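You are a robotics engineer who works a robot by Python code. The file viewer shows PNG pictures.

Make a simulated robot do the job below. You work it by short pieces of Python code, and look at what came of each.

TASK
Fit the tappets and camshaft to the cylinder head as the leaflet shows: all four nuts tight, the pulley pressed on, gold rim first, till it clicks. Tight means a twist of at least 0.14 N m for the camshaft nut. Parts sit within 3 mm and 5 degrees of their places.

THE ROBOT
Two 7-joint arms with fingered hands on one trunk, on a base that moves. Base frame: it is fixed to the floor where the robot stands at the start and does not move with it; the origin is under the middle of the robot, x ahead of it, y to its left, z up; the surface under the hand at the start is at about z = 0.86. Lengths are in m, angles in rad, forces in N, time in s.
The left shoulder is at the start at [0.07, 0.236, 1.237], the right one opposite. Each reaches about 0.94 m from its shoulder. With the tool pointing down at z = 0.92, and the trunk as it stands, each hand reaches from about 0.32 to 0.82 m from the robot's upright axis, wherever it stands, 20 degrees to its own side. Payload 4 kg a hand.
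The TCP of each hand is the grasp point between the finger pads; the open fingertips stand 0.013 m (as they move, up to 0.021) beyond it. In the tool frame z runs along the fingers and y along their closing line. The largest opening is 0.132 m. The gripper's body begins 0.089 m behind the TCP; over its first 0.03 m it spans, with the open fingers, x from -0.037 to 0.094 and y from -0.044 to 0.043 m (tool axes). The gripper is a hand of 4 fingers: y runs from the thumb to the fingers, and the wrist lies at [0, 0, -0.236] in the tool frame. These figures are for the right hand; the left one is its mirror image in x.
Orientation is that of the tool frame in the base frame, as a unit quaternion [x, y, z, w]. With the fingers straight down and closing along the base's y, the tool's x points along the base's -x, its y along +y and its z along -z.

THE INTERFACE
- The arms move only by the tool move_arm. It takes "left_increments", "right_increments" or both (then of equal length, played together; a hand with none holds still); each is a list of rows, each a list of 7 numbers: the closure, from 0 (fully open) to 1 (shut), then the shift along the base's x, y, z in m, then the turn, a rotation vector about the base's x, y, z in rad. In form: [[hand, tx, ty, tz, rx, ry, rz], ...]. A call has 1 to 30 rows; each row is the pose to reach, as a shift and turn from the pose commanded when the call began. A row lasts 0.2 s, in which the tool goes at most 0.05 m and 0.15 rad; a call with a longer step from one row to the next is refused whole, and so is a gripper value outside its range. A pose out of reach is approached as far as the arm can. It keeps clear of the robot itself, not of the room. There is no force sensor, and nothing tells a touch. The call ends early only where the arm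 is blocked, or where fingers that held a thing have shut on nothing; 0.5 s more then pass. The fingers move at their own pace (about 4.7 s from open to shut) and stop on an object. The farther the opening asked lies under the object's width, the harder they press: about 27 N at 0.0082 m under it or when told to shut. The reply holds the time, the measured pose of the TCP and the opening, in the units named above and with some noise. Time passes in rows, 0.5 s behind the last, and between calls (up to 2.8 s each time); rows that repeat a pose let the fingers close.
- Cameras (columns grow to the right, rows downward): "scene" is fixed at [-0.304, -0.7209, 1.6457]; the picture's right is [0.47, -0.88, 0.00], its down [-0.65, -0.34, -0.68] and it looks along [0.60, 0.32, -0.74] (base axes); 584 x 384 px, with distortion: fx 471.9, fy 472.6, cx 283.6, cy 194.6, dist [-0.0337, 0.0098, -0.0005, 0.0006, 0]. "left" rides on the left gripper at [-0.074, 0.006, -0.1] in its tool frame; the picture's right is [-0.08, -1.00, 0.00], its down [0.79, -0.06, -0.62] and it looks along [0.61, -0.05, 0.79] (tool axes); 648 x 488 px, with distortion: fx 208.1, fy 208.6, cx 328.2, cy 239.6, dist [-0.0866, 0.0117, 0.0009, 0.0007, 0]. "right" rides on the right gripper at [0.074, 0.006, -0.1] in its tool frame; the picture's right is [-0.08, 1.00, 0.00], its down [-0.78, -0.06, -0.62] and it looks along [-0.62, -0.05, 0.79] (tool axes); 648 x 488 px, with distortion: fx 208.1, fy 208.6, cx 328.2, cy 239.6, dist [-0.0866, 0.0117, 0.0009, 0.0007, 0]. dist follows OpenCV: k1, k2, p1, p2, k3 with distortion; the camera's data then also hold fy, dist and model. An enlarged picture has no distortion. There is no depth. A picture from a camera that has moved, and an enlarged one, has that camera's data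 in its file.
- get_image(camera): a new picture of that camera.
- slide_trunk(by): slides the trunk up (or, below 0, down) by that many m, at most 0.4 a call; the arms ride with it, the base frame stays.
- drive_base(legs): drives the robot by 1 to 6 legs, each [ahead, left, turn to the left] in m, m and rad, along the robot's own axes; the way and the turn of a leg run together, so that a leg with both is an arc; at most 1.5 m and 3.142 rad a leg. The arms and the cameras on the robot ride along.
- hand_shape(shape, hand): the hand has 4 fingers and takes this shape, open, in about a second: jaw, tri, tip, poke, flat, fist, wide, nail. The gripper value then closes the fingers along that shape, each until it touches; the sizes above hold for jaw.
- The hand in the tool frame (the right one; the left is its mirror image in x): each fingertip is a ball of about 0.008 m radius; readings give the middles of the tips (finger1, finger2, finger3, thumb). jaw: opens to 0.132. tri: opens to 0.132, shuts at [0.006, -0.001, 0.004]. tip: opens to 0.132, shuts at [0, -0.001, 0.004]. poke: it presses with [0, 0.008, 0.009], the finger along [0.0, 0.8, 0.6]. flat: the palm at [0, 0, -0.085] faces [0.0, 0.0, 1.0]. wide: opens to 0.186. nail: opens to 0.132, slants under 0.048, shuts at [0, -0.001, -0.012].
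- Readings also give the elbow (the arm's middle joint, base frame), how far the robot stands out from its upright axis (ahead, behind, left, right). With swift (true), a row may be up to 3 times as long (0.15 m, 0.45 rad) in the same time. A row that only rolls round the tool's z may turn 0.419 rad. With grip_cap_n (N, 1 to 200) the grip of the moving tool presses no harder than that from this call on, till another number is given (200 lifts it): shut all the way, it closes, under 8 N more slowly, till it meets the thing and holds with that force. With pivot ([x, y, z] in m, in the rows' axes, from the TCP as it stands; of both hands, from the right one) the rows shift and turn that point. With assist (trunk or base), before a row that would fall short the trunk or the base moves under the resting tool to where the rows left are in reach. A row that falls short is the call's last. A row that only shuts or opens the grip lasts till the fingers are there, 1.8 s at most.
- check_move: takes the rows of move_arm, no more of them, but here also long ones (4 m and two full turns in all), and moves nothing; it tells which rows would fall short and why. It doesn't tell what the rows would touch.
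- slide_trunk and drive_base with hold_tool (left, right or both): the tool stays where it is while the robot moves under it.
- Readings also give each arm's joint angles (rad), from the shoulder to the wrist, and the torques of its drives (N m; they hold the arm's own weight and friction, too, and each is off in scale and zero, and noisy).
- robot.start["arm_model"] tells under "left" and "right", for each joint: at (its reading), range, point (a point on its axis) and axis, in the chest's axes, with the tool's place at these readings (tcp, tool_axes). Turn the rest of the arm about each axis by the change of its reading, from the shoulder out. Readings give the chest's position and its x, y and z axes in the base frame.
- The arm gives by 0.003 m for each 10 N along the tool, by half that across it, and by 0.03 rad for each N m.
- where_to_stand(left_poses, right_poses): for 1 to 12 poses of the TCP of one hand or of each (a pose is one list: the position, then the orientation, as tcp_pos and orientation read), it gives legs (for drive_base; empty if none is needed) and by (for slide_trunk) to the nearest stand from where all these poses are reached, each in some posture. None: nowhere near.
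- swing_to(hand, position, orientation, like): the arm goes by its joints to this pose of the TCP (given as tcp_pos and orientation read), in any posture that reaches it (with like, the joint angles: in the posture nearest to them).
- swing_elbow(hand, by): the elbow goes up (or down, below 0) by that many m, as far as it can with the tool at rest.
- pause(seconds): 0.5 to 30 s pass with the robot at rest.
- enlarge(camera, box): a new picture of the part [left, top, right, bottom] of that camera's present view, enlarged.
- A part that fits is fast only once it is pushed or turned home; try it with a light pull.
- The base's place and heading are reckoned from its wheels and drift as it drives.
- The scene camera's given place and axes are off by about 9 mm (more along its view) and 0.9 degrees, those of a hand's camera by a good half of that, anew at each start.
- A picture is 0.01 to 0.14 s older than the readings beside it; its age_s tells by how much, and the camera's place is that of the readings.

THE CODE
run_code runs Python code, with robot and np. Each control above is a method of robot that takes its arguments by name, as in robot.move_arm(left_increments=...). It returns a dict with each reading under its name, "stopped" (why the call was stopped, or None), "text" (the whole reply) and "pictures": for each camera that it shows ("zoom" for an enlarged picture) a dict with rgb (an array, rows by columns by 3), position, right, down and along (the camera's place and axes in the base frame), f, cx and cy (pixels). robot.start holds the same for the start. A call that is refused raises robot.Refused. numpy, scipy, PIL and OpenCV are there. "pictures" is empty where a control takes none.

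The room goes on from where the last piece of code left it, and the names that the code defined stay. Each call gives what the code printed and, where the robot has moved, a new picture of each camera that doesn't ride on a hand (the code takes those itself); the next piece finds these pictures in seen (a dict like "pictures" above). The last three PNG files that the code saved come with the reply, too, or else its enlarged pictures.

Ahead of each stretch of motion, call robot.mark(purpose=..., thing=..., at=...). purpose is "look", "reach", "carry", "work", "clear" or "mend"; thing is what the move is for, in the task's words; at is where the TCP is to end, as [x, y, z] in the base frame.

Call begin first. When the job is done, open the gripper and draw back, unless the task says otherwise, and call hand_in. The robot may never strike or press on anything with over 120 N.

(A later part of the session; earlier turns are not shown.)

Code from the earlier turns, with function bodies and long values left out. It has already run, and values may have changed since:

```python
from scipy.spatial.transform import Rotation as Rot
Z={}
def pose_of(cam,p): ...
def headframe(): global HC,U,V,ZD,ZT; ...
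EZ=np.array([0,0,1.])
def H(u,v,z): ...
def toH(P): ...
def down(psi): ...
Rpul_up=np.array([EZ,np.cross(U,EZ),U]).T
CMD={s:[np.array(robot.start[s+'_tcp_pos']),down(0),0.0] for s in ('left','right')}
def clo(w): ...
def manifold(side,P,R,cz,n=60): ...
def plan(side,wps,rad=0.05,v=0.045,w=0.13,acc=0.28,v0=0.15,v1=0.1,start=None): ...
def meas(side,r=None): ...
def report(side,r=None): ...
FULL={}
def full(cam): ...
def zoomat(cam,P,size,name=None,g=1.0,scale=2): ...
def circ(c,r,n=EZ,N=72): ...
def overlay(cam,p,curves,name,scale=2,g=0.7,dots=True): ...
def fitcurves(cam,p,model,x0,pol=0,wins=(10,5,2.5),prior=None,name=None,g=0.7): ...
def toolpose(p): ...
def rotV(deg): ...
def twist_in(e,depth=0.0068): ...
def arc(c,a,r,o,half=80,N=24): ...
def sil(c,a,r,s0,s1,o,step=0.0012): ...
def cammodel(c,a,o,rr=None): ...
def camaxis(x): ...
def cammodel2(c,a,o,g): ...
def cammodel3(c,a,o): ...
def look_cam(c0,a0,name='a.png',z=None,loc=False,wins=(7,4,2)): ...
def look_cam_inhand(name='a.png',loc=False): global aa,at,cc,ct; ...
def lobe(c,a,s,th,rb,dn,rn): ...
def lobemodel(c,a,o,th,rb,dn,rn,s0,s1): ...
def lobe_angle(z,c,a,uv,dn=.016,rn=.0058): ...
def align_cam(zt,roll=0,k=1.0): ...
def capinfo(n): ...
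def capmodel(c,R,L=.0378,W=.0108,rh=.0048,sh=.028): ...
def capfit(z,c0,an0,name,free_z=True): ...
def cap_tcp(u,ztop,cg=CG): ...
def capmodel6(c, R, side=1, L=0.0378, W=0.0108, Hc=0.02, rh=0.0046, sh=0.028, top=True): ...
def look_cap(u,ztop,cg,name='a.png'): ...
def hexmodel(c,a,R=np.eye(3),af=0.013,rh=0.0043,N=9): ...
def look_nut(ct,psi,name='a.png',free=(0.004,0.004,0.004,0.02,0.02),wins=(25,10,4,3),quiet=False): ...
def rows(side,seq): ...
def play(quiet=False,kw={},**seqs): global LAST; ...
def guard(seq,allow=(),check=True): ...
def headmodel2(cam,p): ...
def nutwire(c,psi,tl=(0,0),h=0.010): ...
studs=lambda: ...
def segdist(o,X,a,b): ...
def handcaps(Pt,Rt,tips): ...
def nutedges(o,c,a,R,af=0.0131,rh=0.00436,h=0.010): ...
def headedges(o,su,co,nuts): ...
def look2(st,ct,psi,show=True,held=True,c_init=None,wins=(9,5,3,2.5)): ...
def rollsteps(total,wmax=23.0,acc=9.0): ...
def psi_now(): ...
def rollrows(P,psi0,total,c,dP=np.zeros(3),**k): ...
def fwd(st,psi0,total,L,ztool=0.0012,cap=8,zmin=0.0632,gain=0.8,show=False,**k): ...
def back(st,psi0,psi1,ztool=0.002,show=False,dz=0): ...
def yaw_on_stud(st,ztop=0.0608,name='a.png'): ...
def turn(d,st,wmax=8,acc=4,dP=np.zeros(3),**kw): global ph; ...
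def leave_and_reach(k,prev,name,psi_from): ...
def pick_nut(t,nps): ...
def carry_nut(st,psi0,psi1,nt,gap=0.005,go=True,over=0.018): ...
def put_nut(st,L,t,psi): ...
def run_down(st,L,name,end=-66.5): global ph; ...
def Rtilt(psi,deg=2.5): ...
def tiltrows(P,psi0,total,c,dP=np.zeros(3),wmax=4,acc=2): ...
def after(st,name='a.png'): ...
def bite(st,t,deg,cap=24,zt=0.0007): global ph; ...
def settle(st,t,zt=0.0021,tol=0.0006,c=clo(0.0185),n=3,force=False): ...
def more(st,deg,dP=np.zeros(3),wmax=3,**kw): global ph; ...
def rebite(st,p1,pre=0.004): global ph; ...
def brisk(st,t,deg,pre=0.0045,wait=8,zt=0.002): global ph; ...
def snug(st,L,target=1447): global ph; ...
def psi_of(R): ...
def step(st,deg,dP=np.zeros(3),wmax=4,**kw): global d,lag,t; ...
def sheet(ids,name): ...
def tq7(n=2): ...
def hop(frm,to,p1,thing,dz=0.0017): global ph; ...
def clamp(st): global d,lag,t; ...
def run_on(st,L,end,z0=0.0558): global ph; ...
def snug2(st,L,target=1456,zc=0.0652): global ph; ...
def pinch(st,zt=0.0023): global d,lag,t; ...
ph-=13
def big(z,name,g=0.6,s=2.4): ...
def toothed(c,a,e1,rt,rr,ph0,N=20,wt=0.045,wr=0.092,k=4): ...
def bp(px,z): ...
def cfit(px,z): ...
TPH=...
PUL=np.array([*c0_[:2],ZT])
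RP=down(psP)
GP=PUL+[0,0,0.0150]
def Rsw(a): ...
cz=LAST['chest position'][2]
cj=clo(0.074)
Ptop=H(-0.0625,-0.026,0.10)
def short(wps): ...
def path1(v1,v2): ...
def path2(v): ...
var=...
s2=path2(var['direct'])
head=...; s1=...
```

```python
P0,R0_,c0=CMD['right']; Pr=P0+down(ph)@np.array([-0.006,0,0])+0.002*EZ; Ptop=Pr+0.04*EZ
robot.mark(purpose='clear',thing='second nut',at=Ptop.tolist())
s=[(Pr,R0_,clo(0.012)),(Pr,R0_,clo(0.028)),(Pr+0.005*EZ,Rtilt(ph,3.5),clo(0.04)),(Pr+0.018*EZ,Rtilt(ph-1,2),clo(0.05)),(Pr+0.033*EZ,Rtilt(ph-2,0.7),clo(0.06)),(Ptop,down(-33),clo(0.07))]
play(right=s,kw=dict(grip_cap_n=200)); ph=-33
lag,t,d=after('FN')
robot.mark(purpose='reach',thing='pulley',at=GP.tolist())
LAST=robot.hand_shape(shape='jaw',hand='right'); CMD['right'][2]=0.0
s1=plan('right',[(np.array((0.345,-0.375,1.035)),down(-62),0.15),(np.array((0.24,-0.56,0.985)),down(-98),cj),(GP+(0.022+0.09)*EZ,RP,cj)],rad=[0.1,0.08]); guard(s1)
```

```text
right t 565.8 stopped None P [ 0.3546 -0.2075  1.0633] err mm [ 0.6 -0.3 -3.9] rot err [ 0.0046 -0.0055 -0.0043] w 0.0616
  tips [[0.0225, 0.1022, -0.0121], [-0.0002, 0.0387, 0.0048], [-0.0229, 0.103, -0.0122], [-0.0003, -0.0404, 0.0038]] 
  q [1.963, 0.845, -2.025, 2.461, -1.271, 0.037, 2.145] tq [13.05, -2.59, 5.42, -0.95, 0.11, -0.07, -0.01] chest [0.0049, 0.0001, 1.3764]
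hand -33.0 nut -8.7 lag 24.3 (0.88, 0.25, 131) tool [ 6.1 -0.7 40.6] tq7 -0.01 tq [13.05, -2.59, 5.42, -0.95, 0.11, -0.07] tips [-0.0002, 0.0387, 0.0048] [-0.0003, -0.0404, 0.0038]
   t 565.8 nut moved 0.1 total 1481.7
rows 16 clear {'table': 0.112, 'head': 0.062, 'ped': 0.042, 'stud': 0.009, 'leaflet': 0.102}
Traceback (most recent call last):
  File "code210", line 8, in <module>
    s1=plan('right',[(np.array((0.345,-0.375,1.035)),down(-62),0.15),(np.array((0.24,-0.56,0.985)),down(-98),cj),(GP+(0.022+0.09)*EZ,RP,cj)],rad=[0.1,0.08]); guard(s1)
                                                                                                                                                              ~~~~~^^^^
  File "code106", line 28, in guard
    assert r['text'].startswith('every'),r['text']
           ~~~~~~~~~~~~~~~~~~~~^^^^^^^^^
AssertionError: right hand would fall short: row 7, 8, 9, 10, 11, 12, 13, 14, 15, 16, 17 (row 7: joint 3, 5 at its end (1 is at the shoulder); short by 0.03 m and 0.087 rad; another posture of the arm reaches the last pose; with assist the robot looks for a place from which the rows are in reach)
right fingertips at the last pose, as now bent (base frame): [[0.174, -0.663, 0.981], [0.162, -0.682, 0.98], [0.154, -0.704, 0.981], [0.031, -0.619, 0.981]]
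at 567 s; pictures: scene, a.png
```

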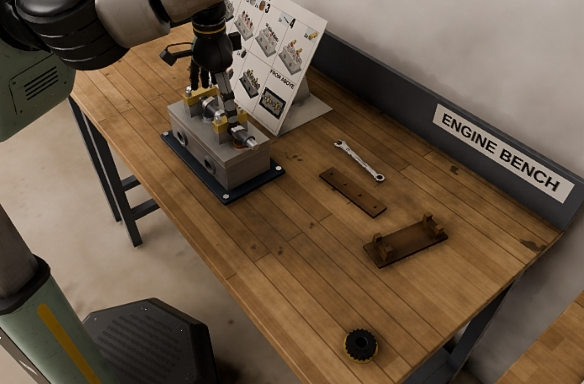

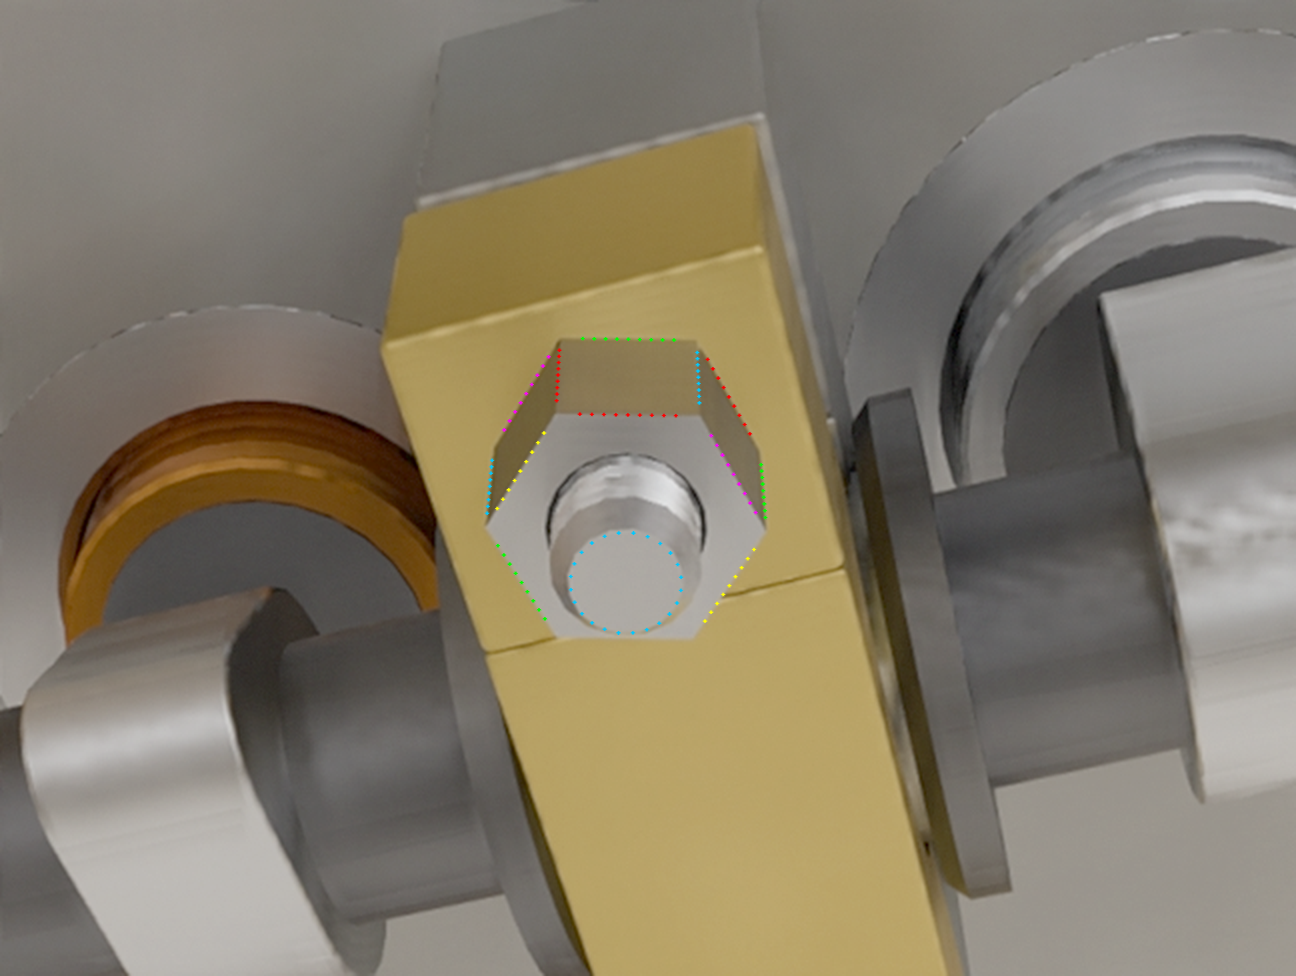

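```python
def path1(v1,v2,dz=0.09):
    return plan('right',[(np.array(v1),down(-62),0.15),(np.array(v2),down(-98),cj),(GP+(0.022+dz)*EZ,RP,cj)],rad=[0.1,0.1])
for v1,v2 in [((0.35,-0.38,1.02),(0.25,-0.57,0.97)),((0.365,-0.385,1.03),(0.27,-0.58,0.98)),((0.38,-0.39,1.03),(0.29,-0.59,0.98)),((0.40,-0.40,1.03),(0.31,-0.60,0.98)),((0.42,-0.41,1.03),(0.33,-0.62,0.98))]:
    s1=path1(v1,v2); print(v1,v2,len(s1),short([x[:2] for x in s1]))
    print('   ',short([x[:2] for x in s1[1::2]]+[(P+0.09*EZ,R) for P,R in [(GP,RP)]+[x[:2] for x in s2]]))
```

```text
(0.35, -0.38, 1.02) (0.25, -0.57, 0.97) 16 every row is in reach
    every row is in reach
(0.365, -0.385, 1.03) (0.27, -0.58, 0.98) 16 every row is in reach
    every row is in reach
(0.38, -0.39, 1.03) (0.29, -0.59, 0.98) 17 every row is in reach
    every row is in reach
(0.4, -0.4, 1.03) (0.31, -0.6, 0.98) 17 every row is in reach
    every row is in reach
(0.42, -0.41, 1.03) (0.33, -0.62, 0.98) 18 every row is in reach
    every row is in reach
at 567 s; pictures: scene
```

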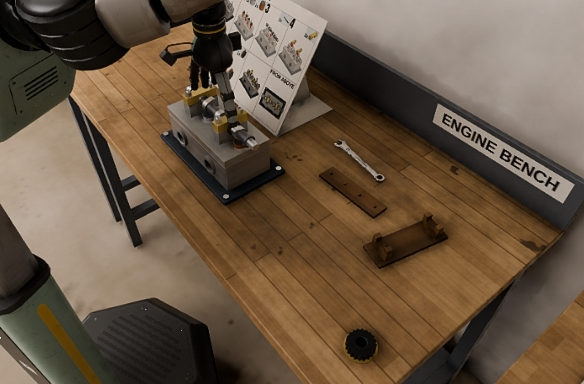

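```python
s1=plan('right',[(np.array((0.375,-0.30,1.066)),down(-45),0.08),(np.array((0.39,-0.41,1.025)),down(-64),0.2),(np.array((0.295,-0.59,0.98)),down(-98),cj),(GP+(0.022+0.09)*EZ,RP,cj)],rad=[0.05,0.1,0.1])
guard(s1); r=play(right=s1)
def pulcurves(o,c,a,e1,ph0,hT=0.0174,hH=0.0194,rt=0.0262,rr=0.024,rrim=0.0305,rh=0.0165,rb=0.0104):
    """c: centre of the gold face, a: axis from the gold face to the hub"""
    a=np.array(a,float)/np.linalg.norm(a)
    return [circ(c+a*hH,rh,a,90),circ(c+a*hH,rb,a,60),circ(c+a*0.0015,rrim,a,160)]+toothed(c+a*hT,a,e1,rt,rr,ph0)
full('right'); z=zoomat('right',PUL+0.01*EZ,0.042); overlay('right',z,pulcurves(None,PUL,EZ,np.array([1.,0,0]),np.radians(TPH)),'a.png',g=0.5)
```

```text
rows 17 clear {'table': 0.109, 'head': 0.073, 'ped': 0.054, 'stud': 0.023, 'leaflet': 0.072}
right t 571.3 stopped None P [ 0.0976 -0.6491  0.9863] err mm [ 1.   1.  -2.4] rot err [ 0.      0.     -0.0024] w 0.074
  tips [[0.0226, 0.0448, 0.0052], [0.0002, 0.0434, 0.0075], [-0.0234, 0.0435, 0.005], [0.0, -0.0459, 0.0037]] 
  q [1.391, 2.285, -1.789, 1.901, -1.197, -0.003, 1.625] tq [-5.34, 3.95, 7.05, -0.25, 0.17, -0.05, 0.08] chest [0.0016, -0.0019, 1.3736]
at 571 s; pictures: scene, a.png
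```

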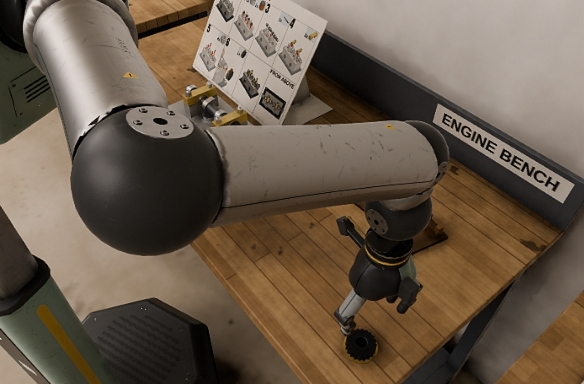

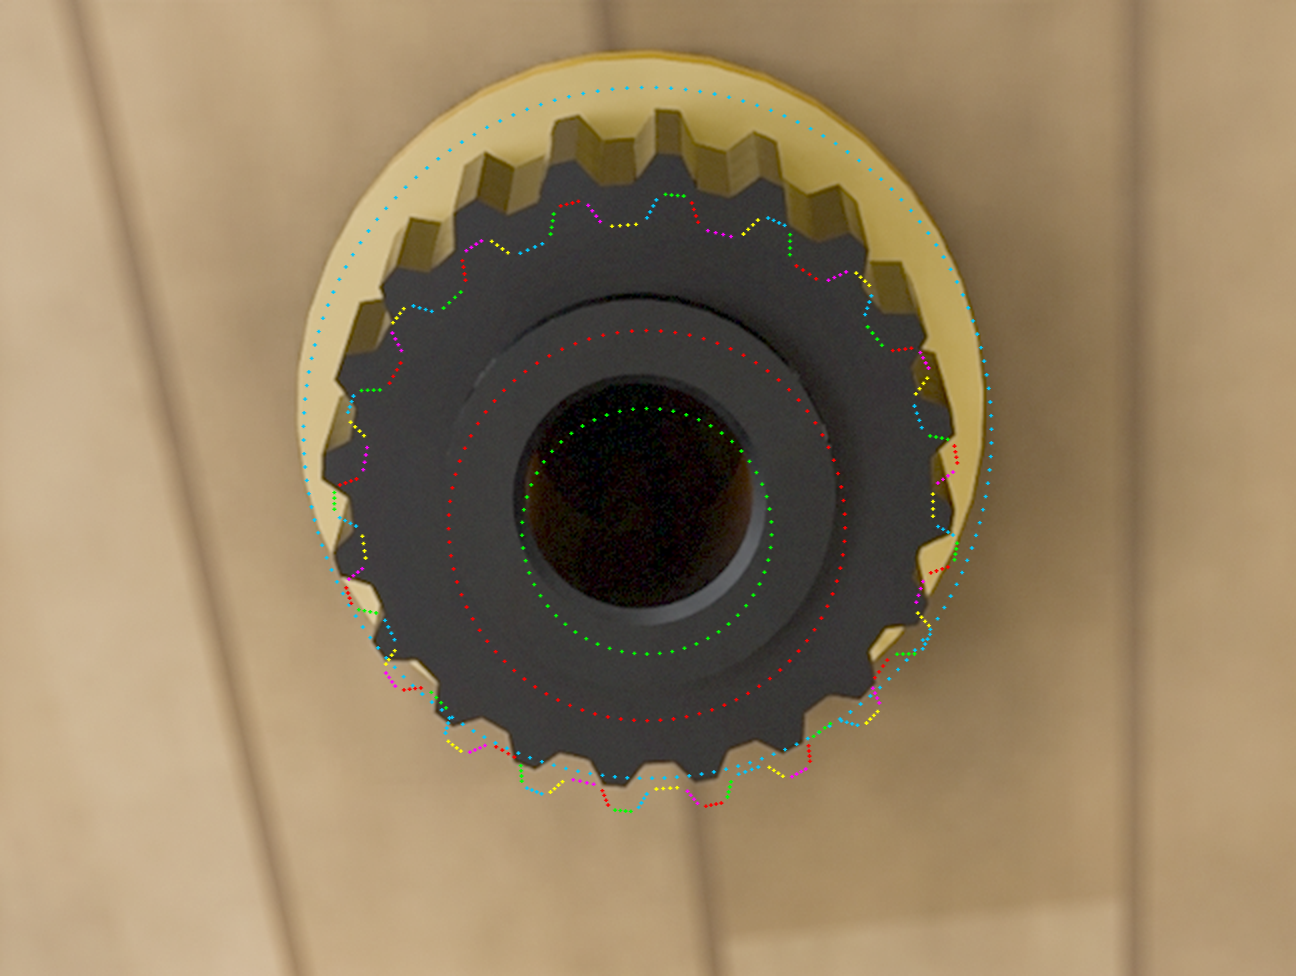

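```python
p=full('left'); big(p,'l.png',0.8,2); print(toH(meas('left')[0]))
```

```text
[ 0.3388 -0.1471  0.1185]
at 571 s; pictures: l.png
```

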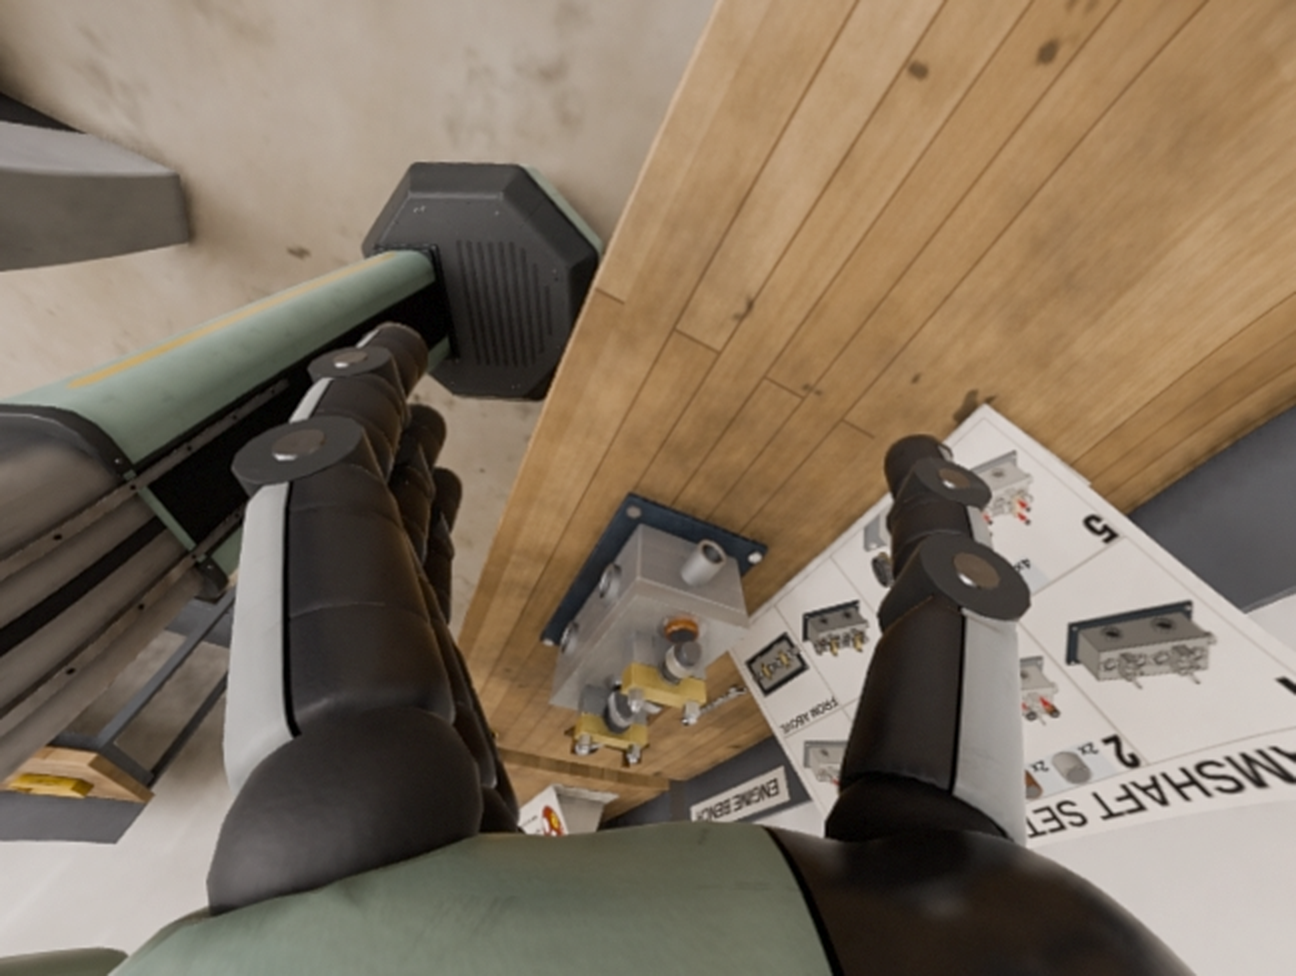

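```python
def look_pul(c,a,e1,ph0,name='a.png',free=False,wins=(24,12,6,3,2.5),dims=None,tilt=0.02):
    full('right'); a=np.array(a,float); z=zoomat('right',c+0.01*a,0.04); Z['p']=z; Pt,Rt=toolpose(z); o=pose_of('right',z)[0]; dims=PD if dims is None else dims
    caps=[(Pt+Rt@np.array(f),Pt+Rt@(np.array(f)+[0,np.sign(f[1])*0.014,-0.022]),0.0098) for f in LAST['right_fingertips']]
    def model(x,keep=None):
        Rr=Rot.from_rotvec(Rt@x[3:6]).as_matrix(); d=dims+x[6:] if free else dims
        cs=pulcurves(o,c+Rt@x[:3],Rr@a,Rr@e1,ph0,*d)
        return cs if keep is None else [k[m] for k,m in zip(cs,keep) if m.sum()>=3]
    x=np.zeros(13 if free else 6); pri=[.01,.01,.01,tilt,tilt,.05]+([3e-4,3e-4,1e-4,1e-4,1e-6,1e-4,1e-4] if free else [])
    def vis(x,circles_only):
        cs=model(x); cc=c+Rt@x[:3]; keep=[]
        for i,k in enumerate(cs):
            m=np.ones(len(k),bool)
            for p_,q_,r_ in caps: m&=segdist(o,k,p_,q_)>r_
            if i==2:
                for h in(0.004,0.008,0.012,dims[0]):
                    s=(h-(k-cc)@a)/((o-k)@a); w=k+(o-k)*s[:,None]-cc-h*a; m&=np.linalg.norm(w,axis=1)>0.0268
            keep.append(m&(i<3 or not circles_only))
        return keep
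    for w,co in((wins[:2],True),(wins[2:],False)):
        kp=vis(x,co); x,q=fitcurves('right',z,lambda x:model(x,kp),x,0,w,prior=pri if not co else [.01,.01,.001,tilt/20,tilt/20,.001]+[1e-6]*(len(x)-6),name=name,g=0.5)
    Rr=Rot.from_rotvec(Rt@x[3:6]).as_matrix(); cc=c+Rt@x[:3]; aa=Rr@a
    print(q,'face centre',np.round(cc,4),'tool',np.round(1000*Rt.T@(cc-Pt),2),'axis in tool',np.round(Rt.T@aa,4),'dims',np.round(1000*(dims+x[6:]),2) if free else '')
    return dict(c=cc,a=aa,e1=Rr@e1,tc=Rt.T@(cc-Pt),ta=Rt.T@aa,te=Rt.T@Rr@e1,x=x)
PD=np.array([0.0174,0.0194,0.0262,0.024,0.0305,0.0165,0.0104]); EX=np.array([1.,0,0])
A0=look_pul(PUL+0.0028*U,EZ,EX,np.radians(TPH),'h.png',free=True,tilt=0.0005)
LAST=robot.slide_trunk(by=-0.09); CMD['right'][0]=CMD['right'][0]-0.09*EZ; CMD['left'][0]=np.array(CMD['left'][0])-0.09*EZ; report('right')
A1=look_pul(A0['c']*[1,1,0]+ZT*EZ,EZ,A0['e1'],np.radians(TPH),free=True,tilt=0.0005)
```

```text
(0.92, 0.25, 532) face centre [ 0.097  -0.6483  0.8595] tool [  1.07   0.19 127.15] axis in tool [-0.0023 -0.0028 -1.    ] dims [16.78 18.87 26.83 24.59 30.5  16.38 10.61]
right t 572.9 stopped None P [ 0.0967 -0.6497  0.8966] err mm [ 0.1  0.4 -2.1] rot err [ 0.      0.     -0.0024] w 0.074
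  tips [[0.0226, 0.0448, 0.0052], [0.0002, 0.0434, 0.0075], [-0.0234, 0.0435, 0.005], [0.0, -0.0459, 0.0037]] 
  q [1.403, 2.288, -1.798, 1.899, -1.199, -0.01, 1.62] tq [-4.74, 2.8, 7.0, -0.63, 0.23, -0.04, -0.01] chest [0.0028, -0.0013, 1.287]
(0.88, 0.25, 526) face centre [ 0.0966 -0.6488  0.8612] tool [ 1.22  1.05 36.29] axis in tool [-0.     -0.0008 -1.    ] dims [16.88 19.03 26.82 24.62 30.5  16.38 10.6 ]
at 573 s; pictures: scene, h.png, a.png
```

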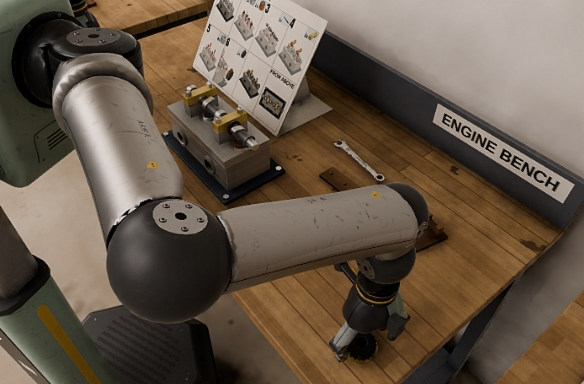

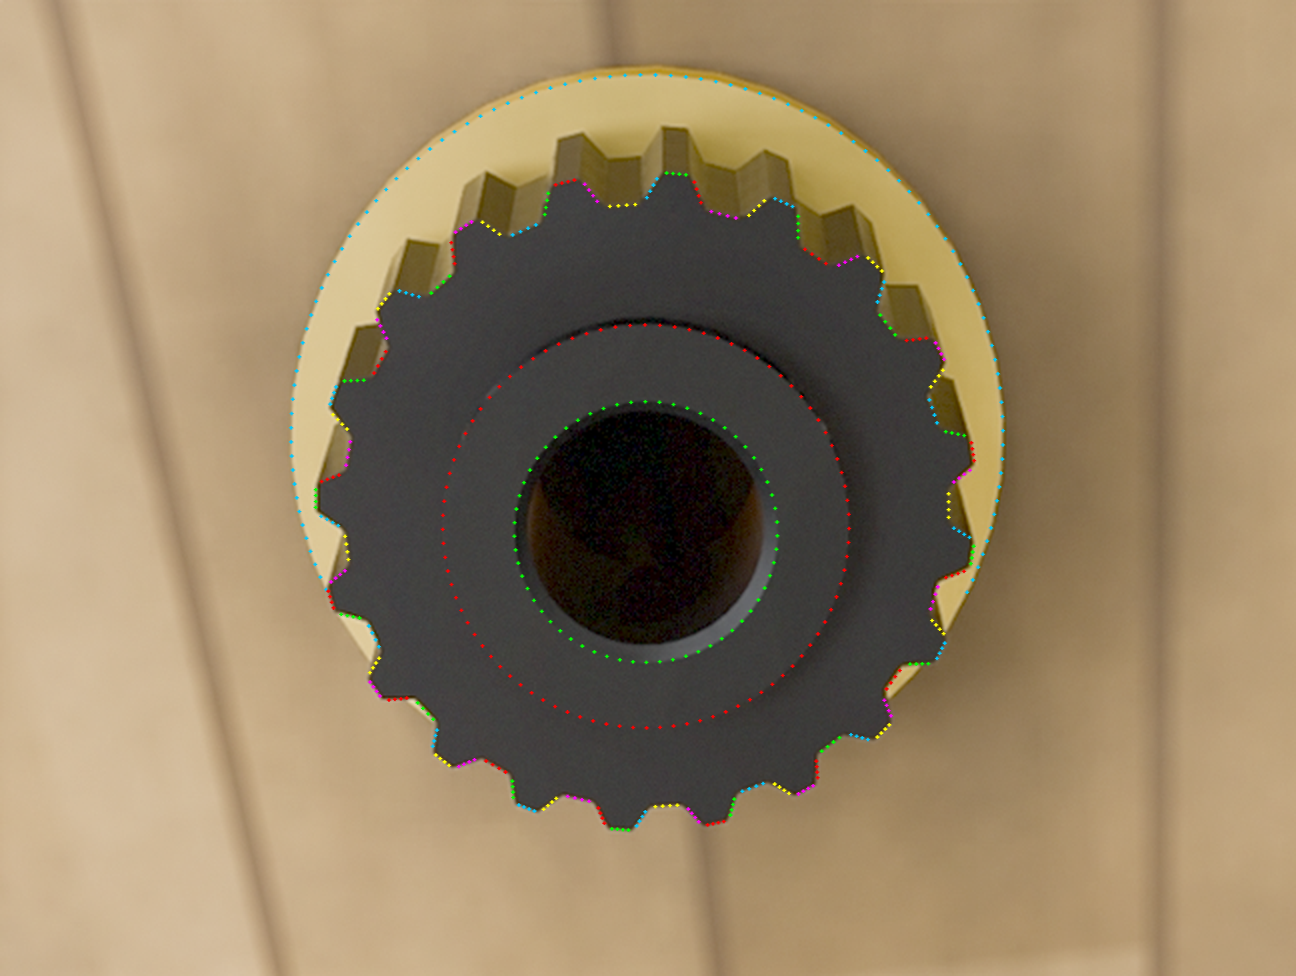

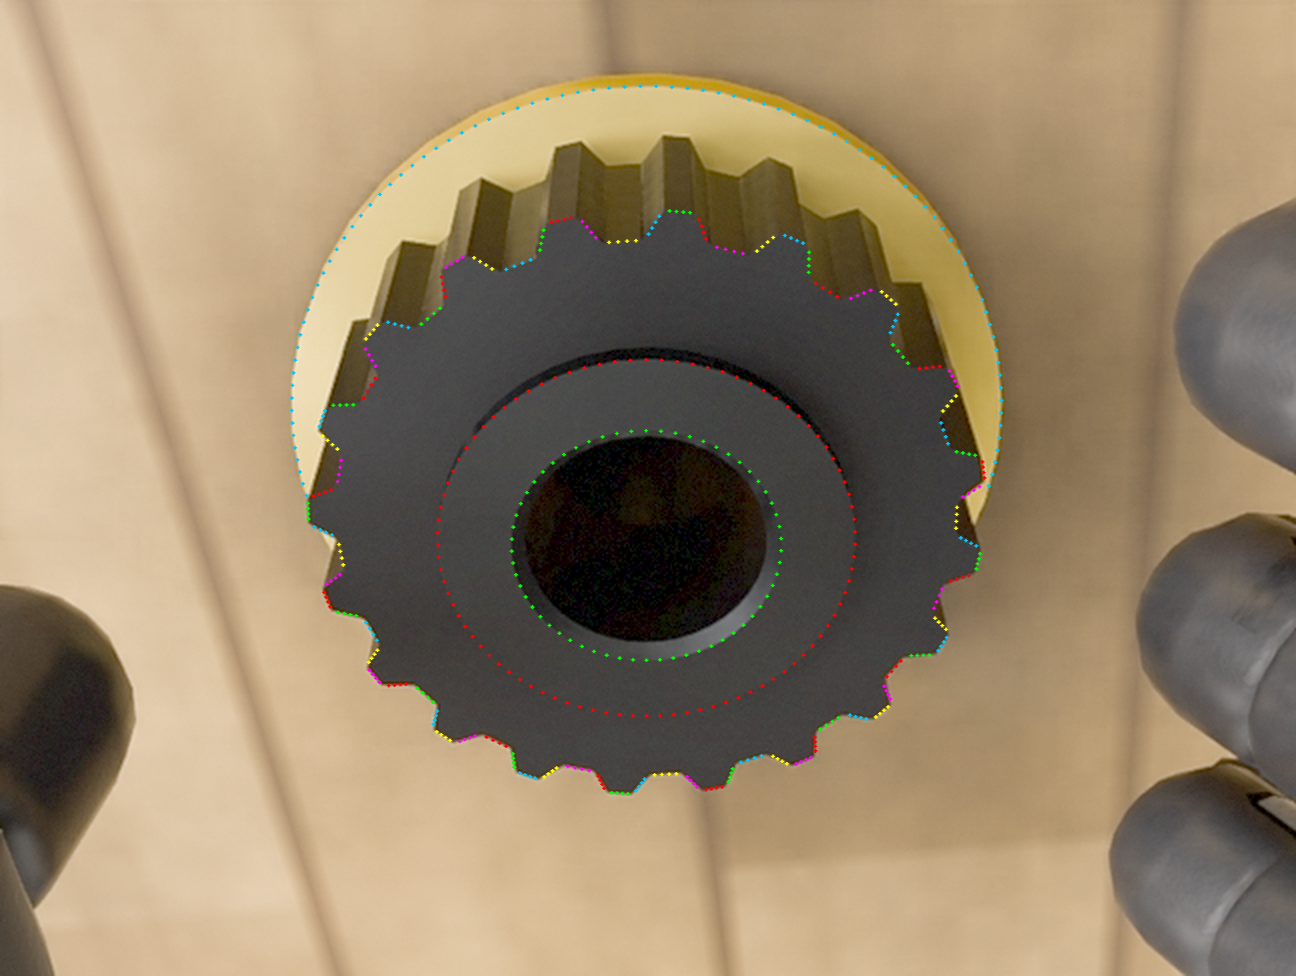

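```python
PD=0.99*np.array([0.01688,0.01903,0.02682,0.02462,0.0305,0.01638,0.0106])
A1=look_pul(A1['c'],EZ,A1['e1'],np.radians(TPH),None,tilt=0.0005)
P0,R0_,c0=CMD['right']; e=R0_@(A1['tc']-[-0.0003,-0.001,0.0155]); dl=0.85*e*[1,1,0]; dz=e*[0,0,1]; print(e); assert np.linalg.norm(dl)<0.005 and -0.022<dz[2]<-0.017
c66=clo(0.066)
play(right=[(P0+dl*a+dz*b,R0_,c) for a,b,c in((0.4,0.2,cj),(0.85,0.55,clo(0.07)),(1,0.85,c66),(1,1,c66))])
A2=look_pul(A1['c'],EZ,A1['e1'],np.radians(TPH),tilt=0.0005)
```

```text
(0.9, 0.25, 518) face centre [ 0.097  -0.6481  0.8626] tool [ 1.98  1.11 34.89] axis in tool [-0.0001 -0.0008 -1.    ] dims 
[ 0.0029  0.0011 -0.0194]
right t 574.2 stopped None P [ 0.1003 -0.6489  0.8753] err mm [ 1.2  0.2 -4. ] rot err [ 0.      0.     -0.0024] w 0.0651
  tips [[0.0232, 0.0405, 0.0045], [0.0003, 0.0412, 0.0053], [-0.0231, 0.0415, 0.0059], [-0.0001, -0.0419, 0.0037]] 
  q [1.419, 2.258, -1.866, 1.874, -1.147, -0.03, 1.62] tq [-4.94, 3.63, 7.17, -0.11, 0.08, 0.05, 0.01] chest [0.0031, -0.0015, 1.287]
(0.9, 0.25, 520) face centre [ 0.0967 -0.6495  0.8643] tool [ 0.2 -1.9 14. ] axis in tool [-0.001 -0.001 -1.   ] dims
at 574 s; pictures: scene, a.png
```

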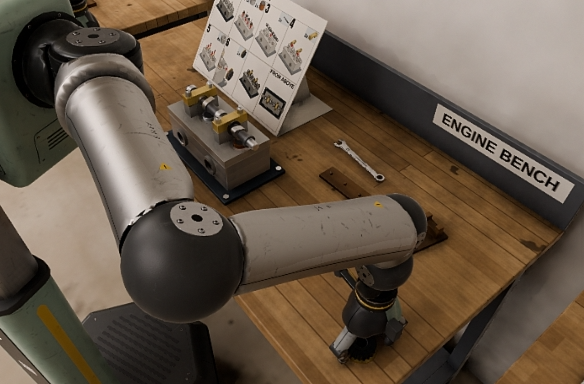

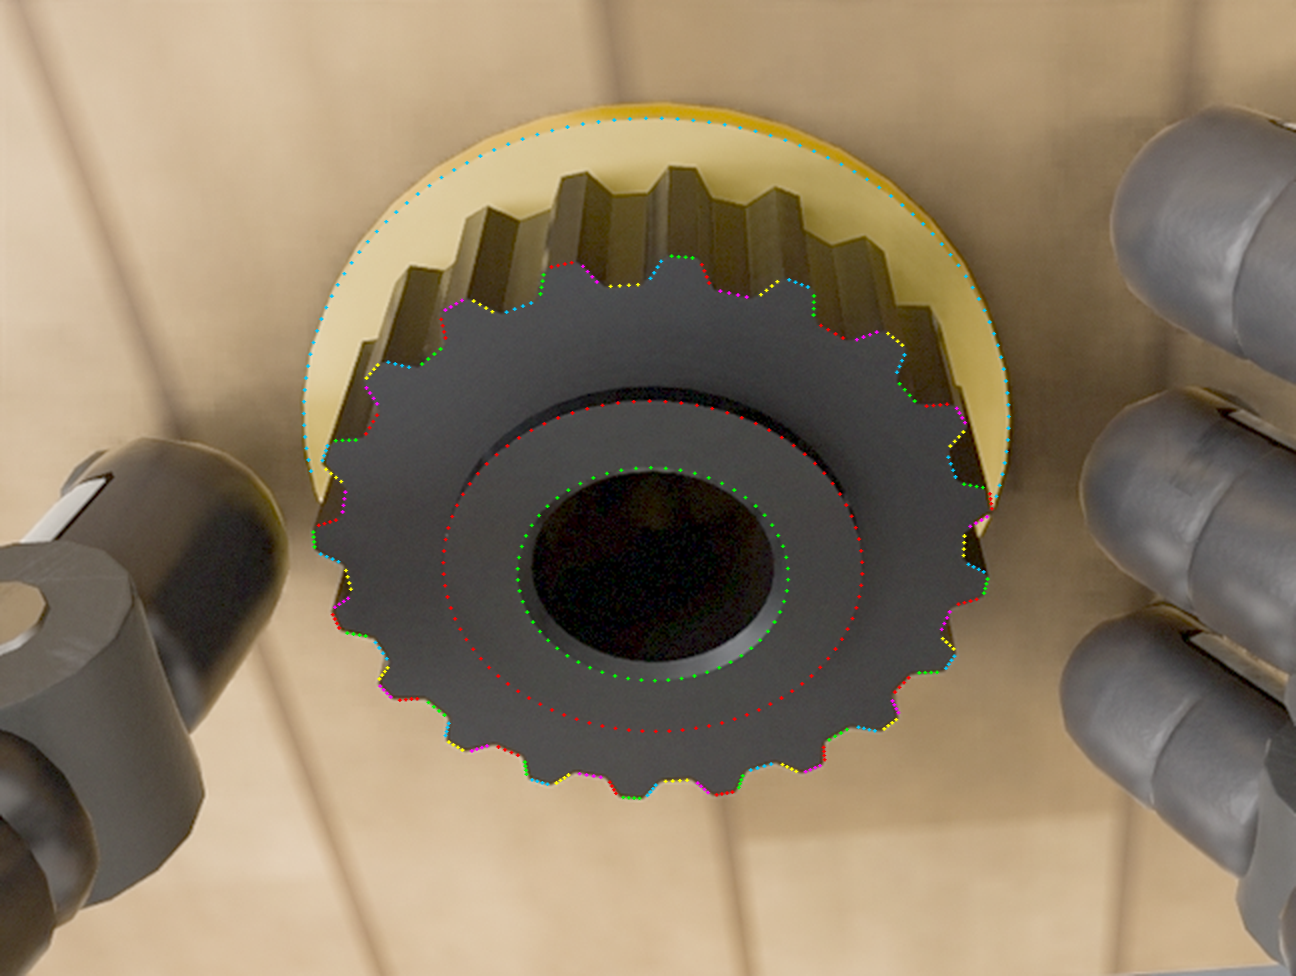

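```python
P0,R0_,c0=CMD['right']; P1=P0+0.002*EZ+R0_@np.array([0.0003,-0.0005,0])
play(right=[((P0+P1)/2,R0_,c66),(P1,R0_,clo(0.064)),(P1,R0_,1.0)]+[(P1,R0_,1.0)]*6)
A2=look_pul(A2['c'],EZ,A2['e1'],np.radians(TPH))
```

```text
right t 577.9 stopped None P [ 0.0997 -0.6481  0.8775] err mm [ 0.9  0.6 -3.8] rot err [ 0.      0.     -0.0024] w 0.041
  tips [[0.0224, 0.0222, 0.0048], [0.0004, 0.0305, 0.0053], [-0.0238, 0.02, 0.0043], [0.0, -0.0323, 0.0028]] 
  q [1.417, 2.264, -1.861, 1.88, -1.15, -0.03, 1.62] tq [-4.93, 3.03, 7.61, -0.33, 0.24, 0.05, 0.02] chest [0.003, -0.0016, 1.287]
(0.9, 0.25, 423) face centre [ 0.0968 -0.6491  0.8626] tool [ 0.2  -0.47 15.5 ] axis in tool [-0.0007  0.0031 -1.    ] dims
at 578 s; pictures: scene, a.png
```

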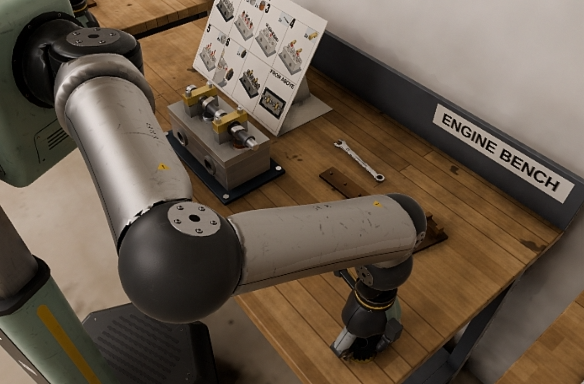

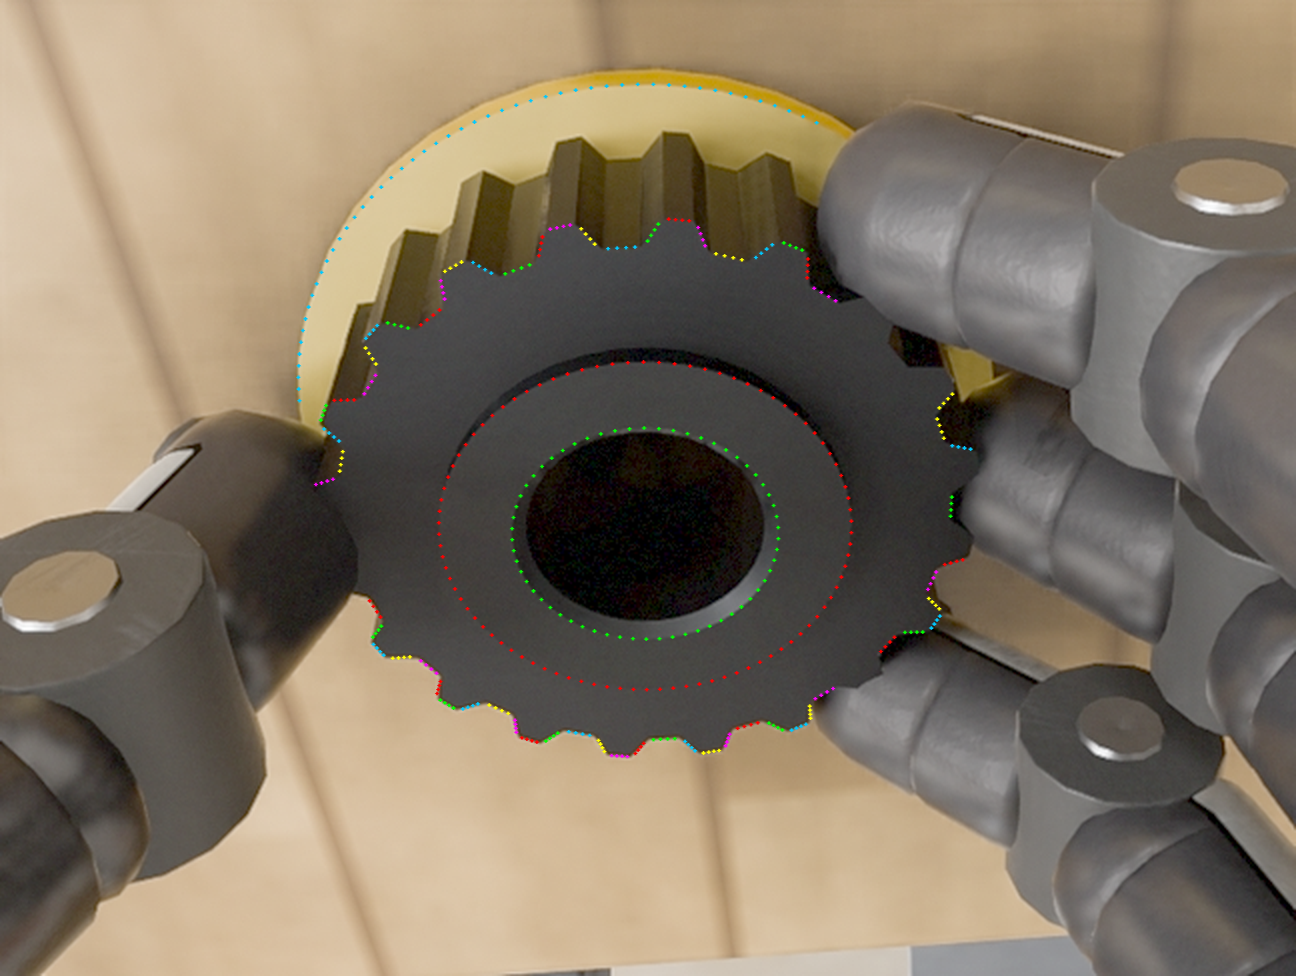

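```python
robot.mark(purpose='carry',thing='pulley',at=H(-0.172,0,0.03).tolist())
P0,R0_,c0=CMD['right']; play(right=[(P0+dz*EZ,R0_,1.0) for dz in(0.002,0.006,0.011,0.015)])
def held(A,name='a.png',**k):
    Pt,Rt=toolpose(full('right')); return look_pul(Pt+Rt@A['tc'],Rt@A['ta'],Rt@A['te'],np.radians(TPH),name,**k)
A3=held(A2)
```

```text
right t 579.2 stopped None P [ 0.1011 -0.6477  0.8953] err mm [ 2.3  1.  -1. ] rot err [ 0.      0.     -0.0024] w 0.041
  tips [[0.0224, 0.0222, 0.0048], [0.0004, 0.0305, 0.0053], [-0.0238, 0.02, 0.0043], [0.0, -0.0323, 0.0028]] 
  q [1.396, 2.278, -1.803, 1.906, -1.187, -0.012, 1.634] tq [-5.48, 3.81, 7.61, -0.68, 0.13, 0.13, -0.02] chest [0.0031, -0.0017, 1.287]
(0.88, 0.26, 436) face centre [ 0.0978 -0.6471  0.879 ] tool [ 0.19 -0.51 15.6 ] axis in tool [-0.0024  0.007  -1.    ] dims
at 579 s; pictures: scene, a.png
```

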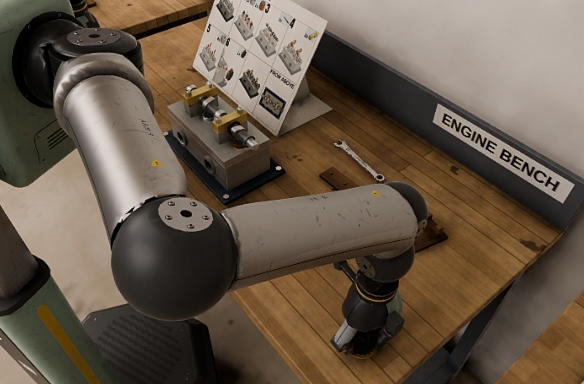

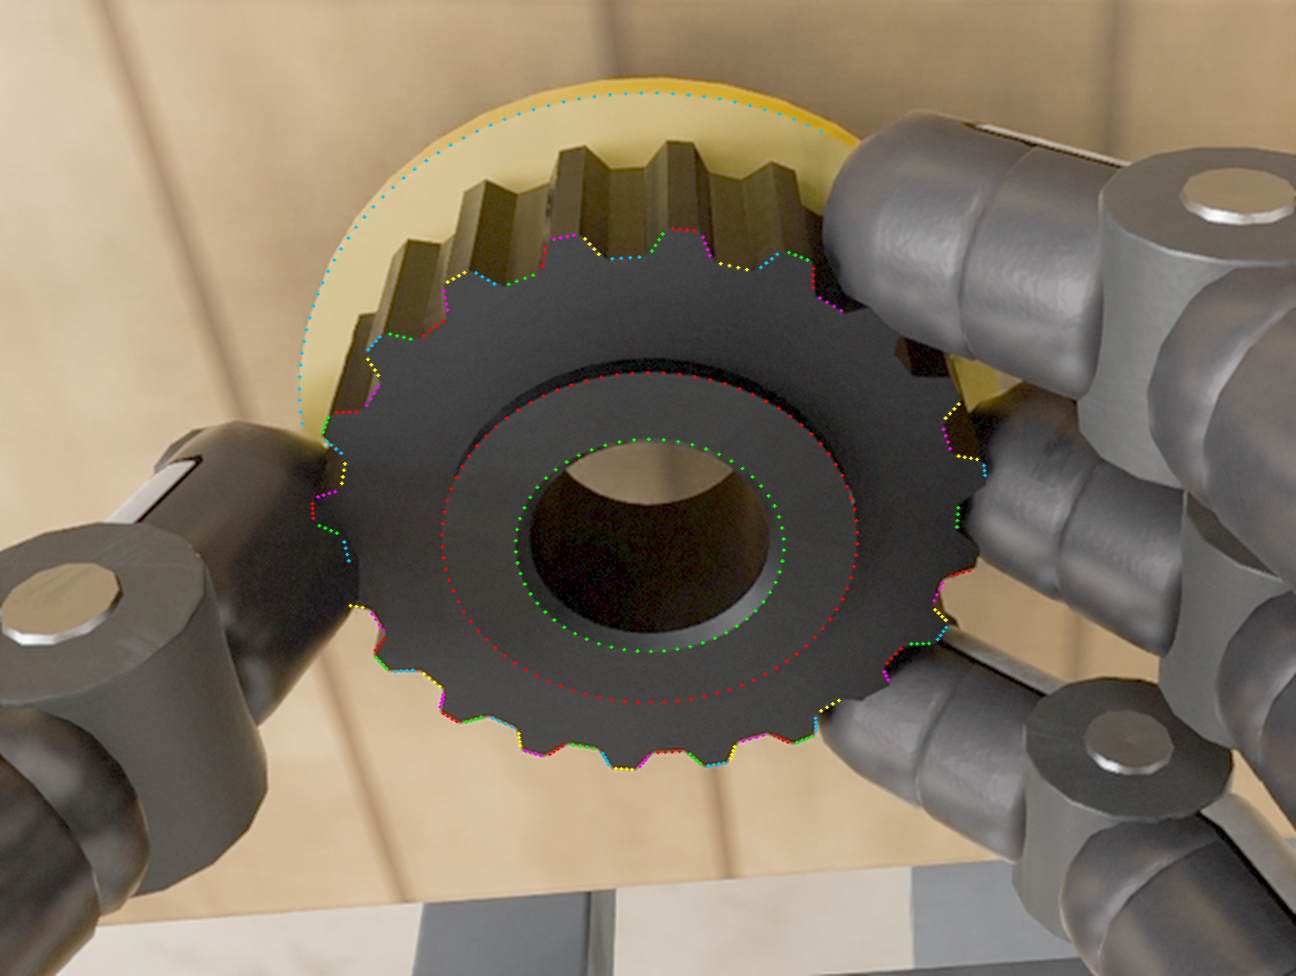

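```python
P0,R0_,c0=CMD['right']; TP=H(-0.159-0.015,0,0.030)-Rpul_up@A3['tc']+0.002*EZ
s2=plan('right',[(P0+0.03*EZ,RP,1),(H(-0.42,-0.05,-0.002),Rsw(0.35),1),(H(-0.30,-0.015,0.024),Rsw(0.75),1),(TP-0.035*U,Rsw(1),1),(TP,Rsw(1),1)],rad=[0.03,0.05,0.05,0.02],v=0.035,w=0.12,acc=0.22); s2+=[s2[-1]]
guard(s2); r=play(right=s2)
A4=held(A3,'h.png'); big(FULL['right'],'a.png',0.7,2)
full('left'); zl=zoomat('left',H(-0.12,0,0.03),0.07); big(zl,'l.png',0.7,2)
```

```text
rows 20 clear {'table': 0.025, 'head': 0.054, 'ped': 0.104, 'stud': 0.111, 'leaflet': 0.136}
right t 583.5 stopped None P [ 0.3236 -0.3329  0.9904] err mm [-0.6 -0.4 -3.7] rot err [-0.0035  0.0079 -0.0007] w 0.041
  tips [[0.0224, 0.0222, 0.0048], [0.0004, 0.0305, 0.0053], [-0.0238, 0.02, 0.0043], [0.0, -0.0323, 0.0028]] 
  q [2.21, 2.208, -2.555, 1.869, -0.878, 1.059, 1.902] tq [-0.06, -9.68, 7.24, 3.85, 0.88, 1.67, 0.04] chest [0.002, -0.0018, 1.2862]
(0.49, 1.04, 401) face centre [ 0.3292 -0.3157  0.9883] tool [-0.96 -1.18 19.02] axis in tool [-0.0324  0.0329 -0.9989] dims
at 584 s; pictures: scene, h.png, a.png, l.png
```

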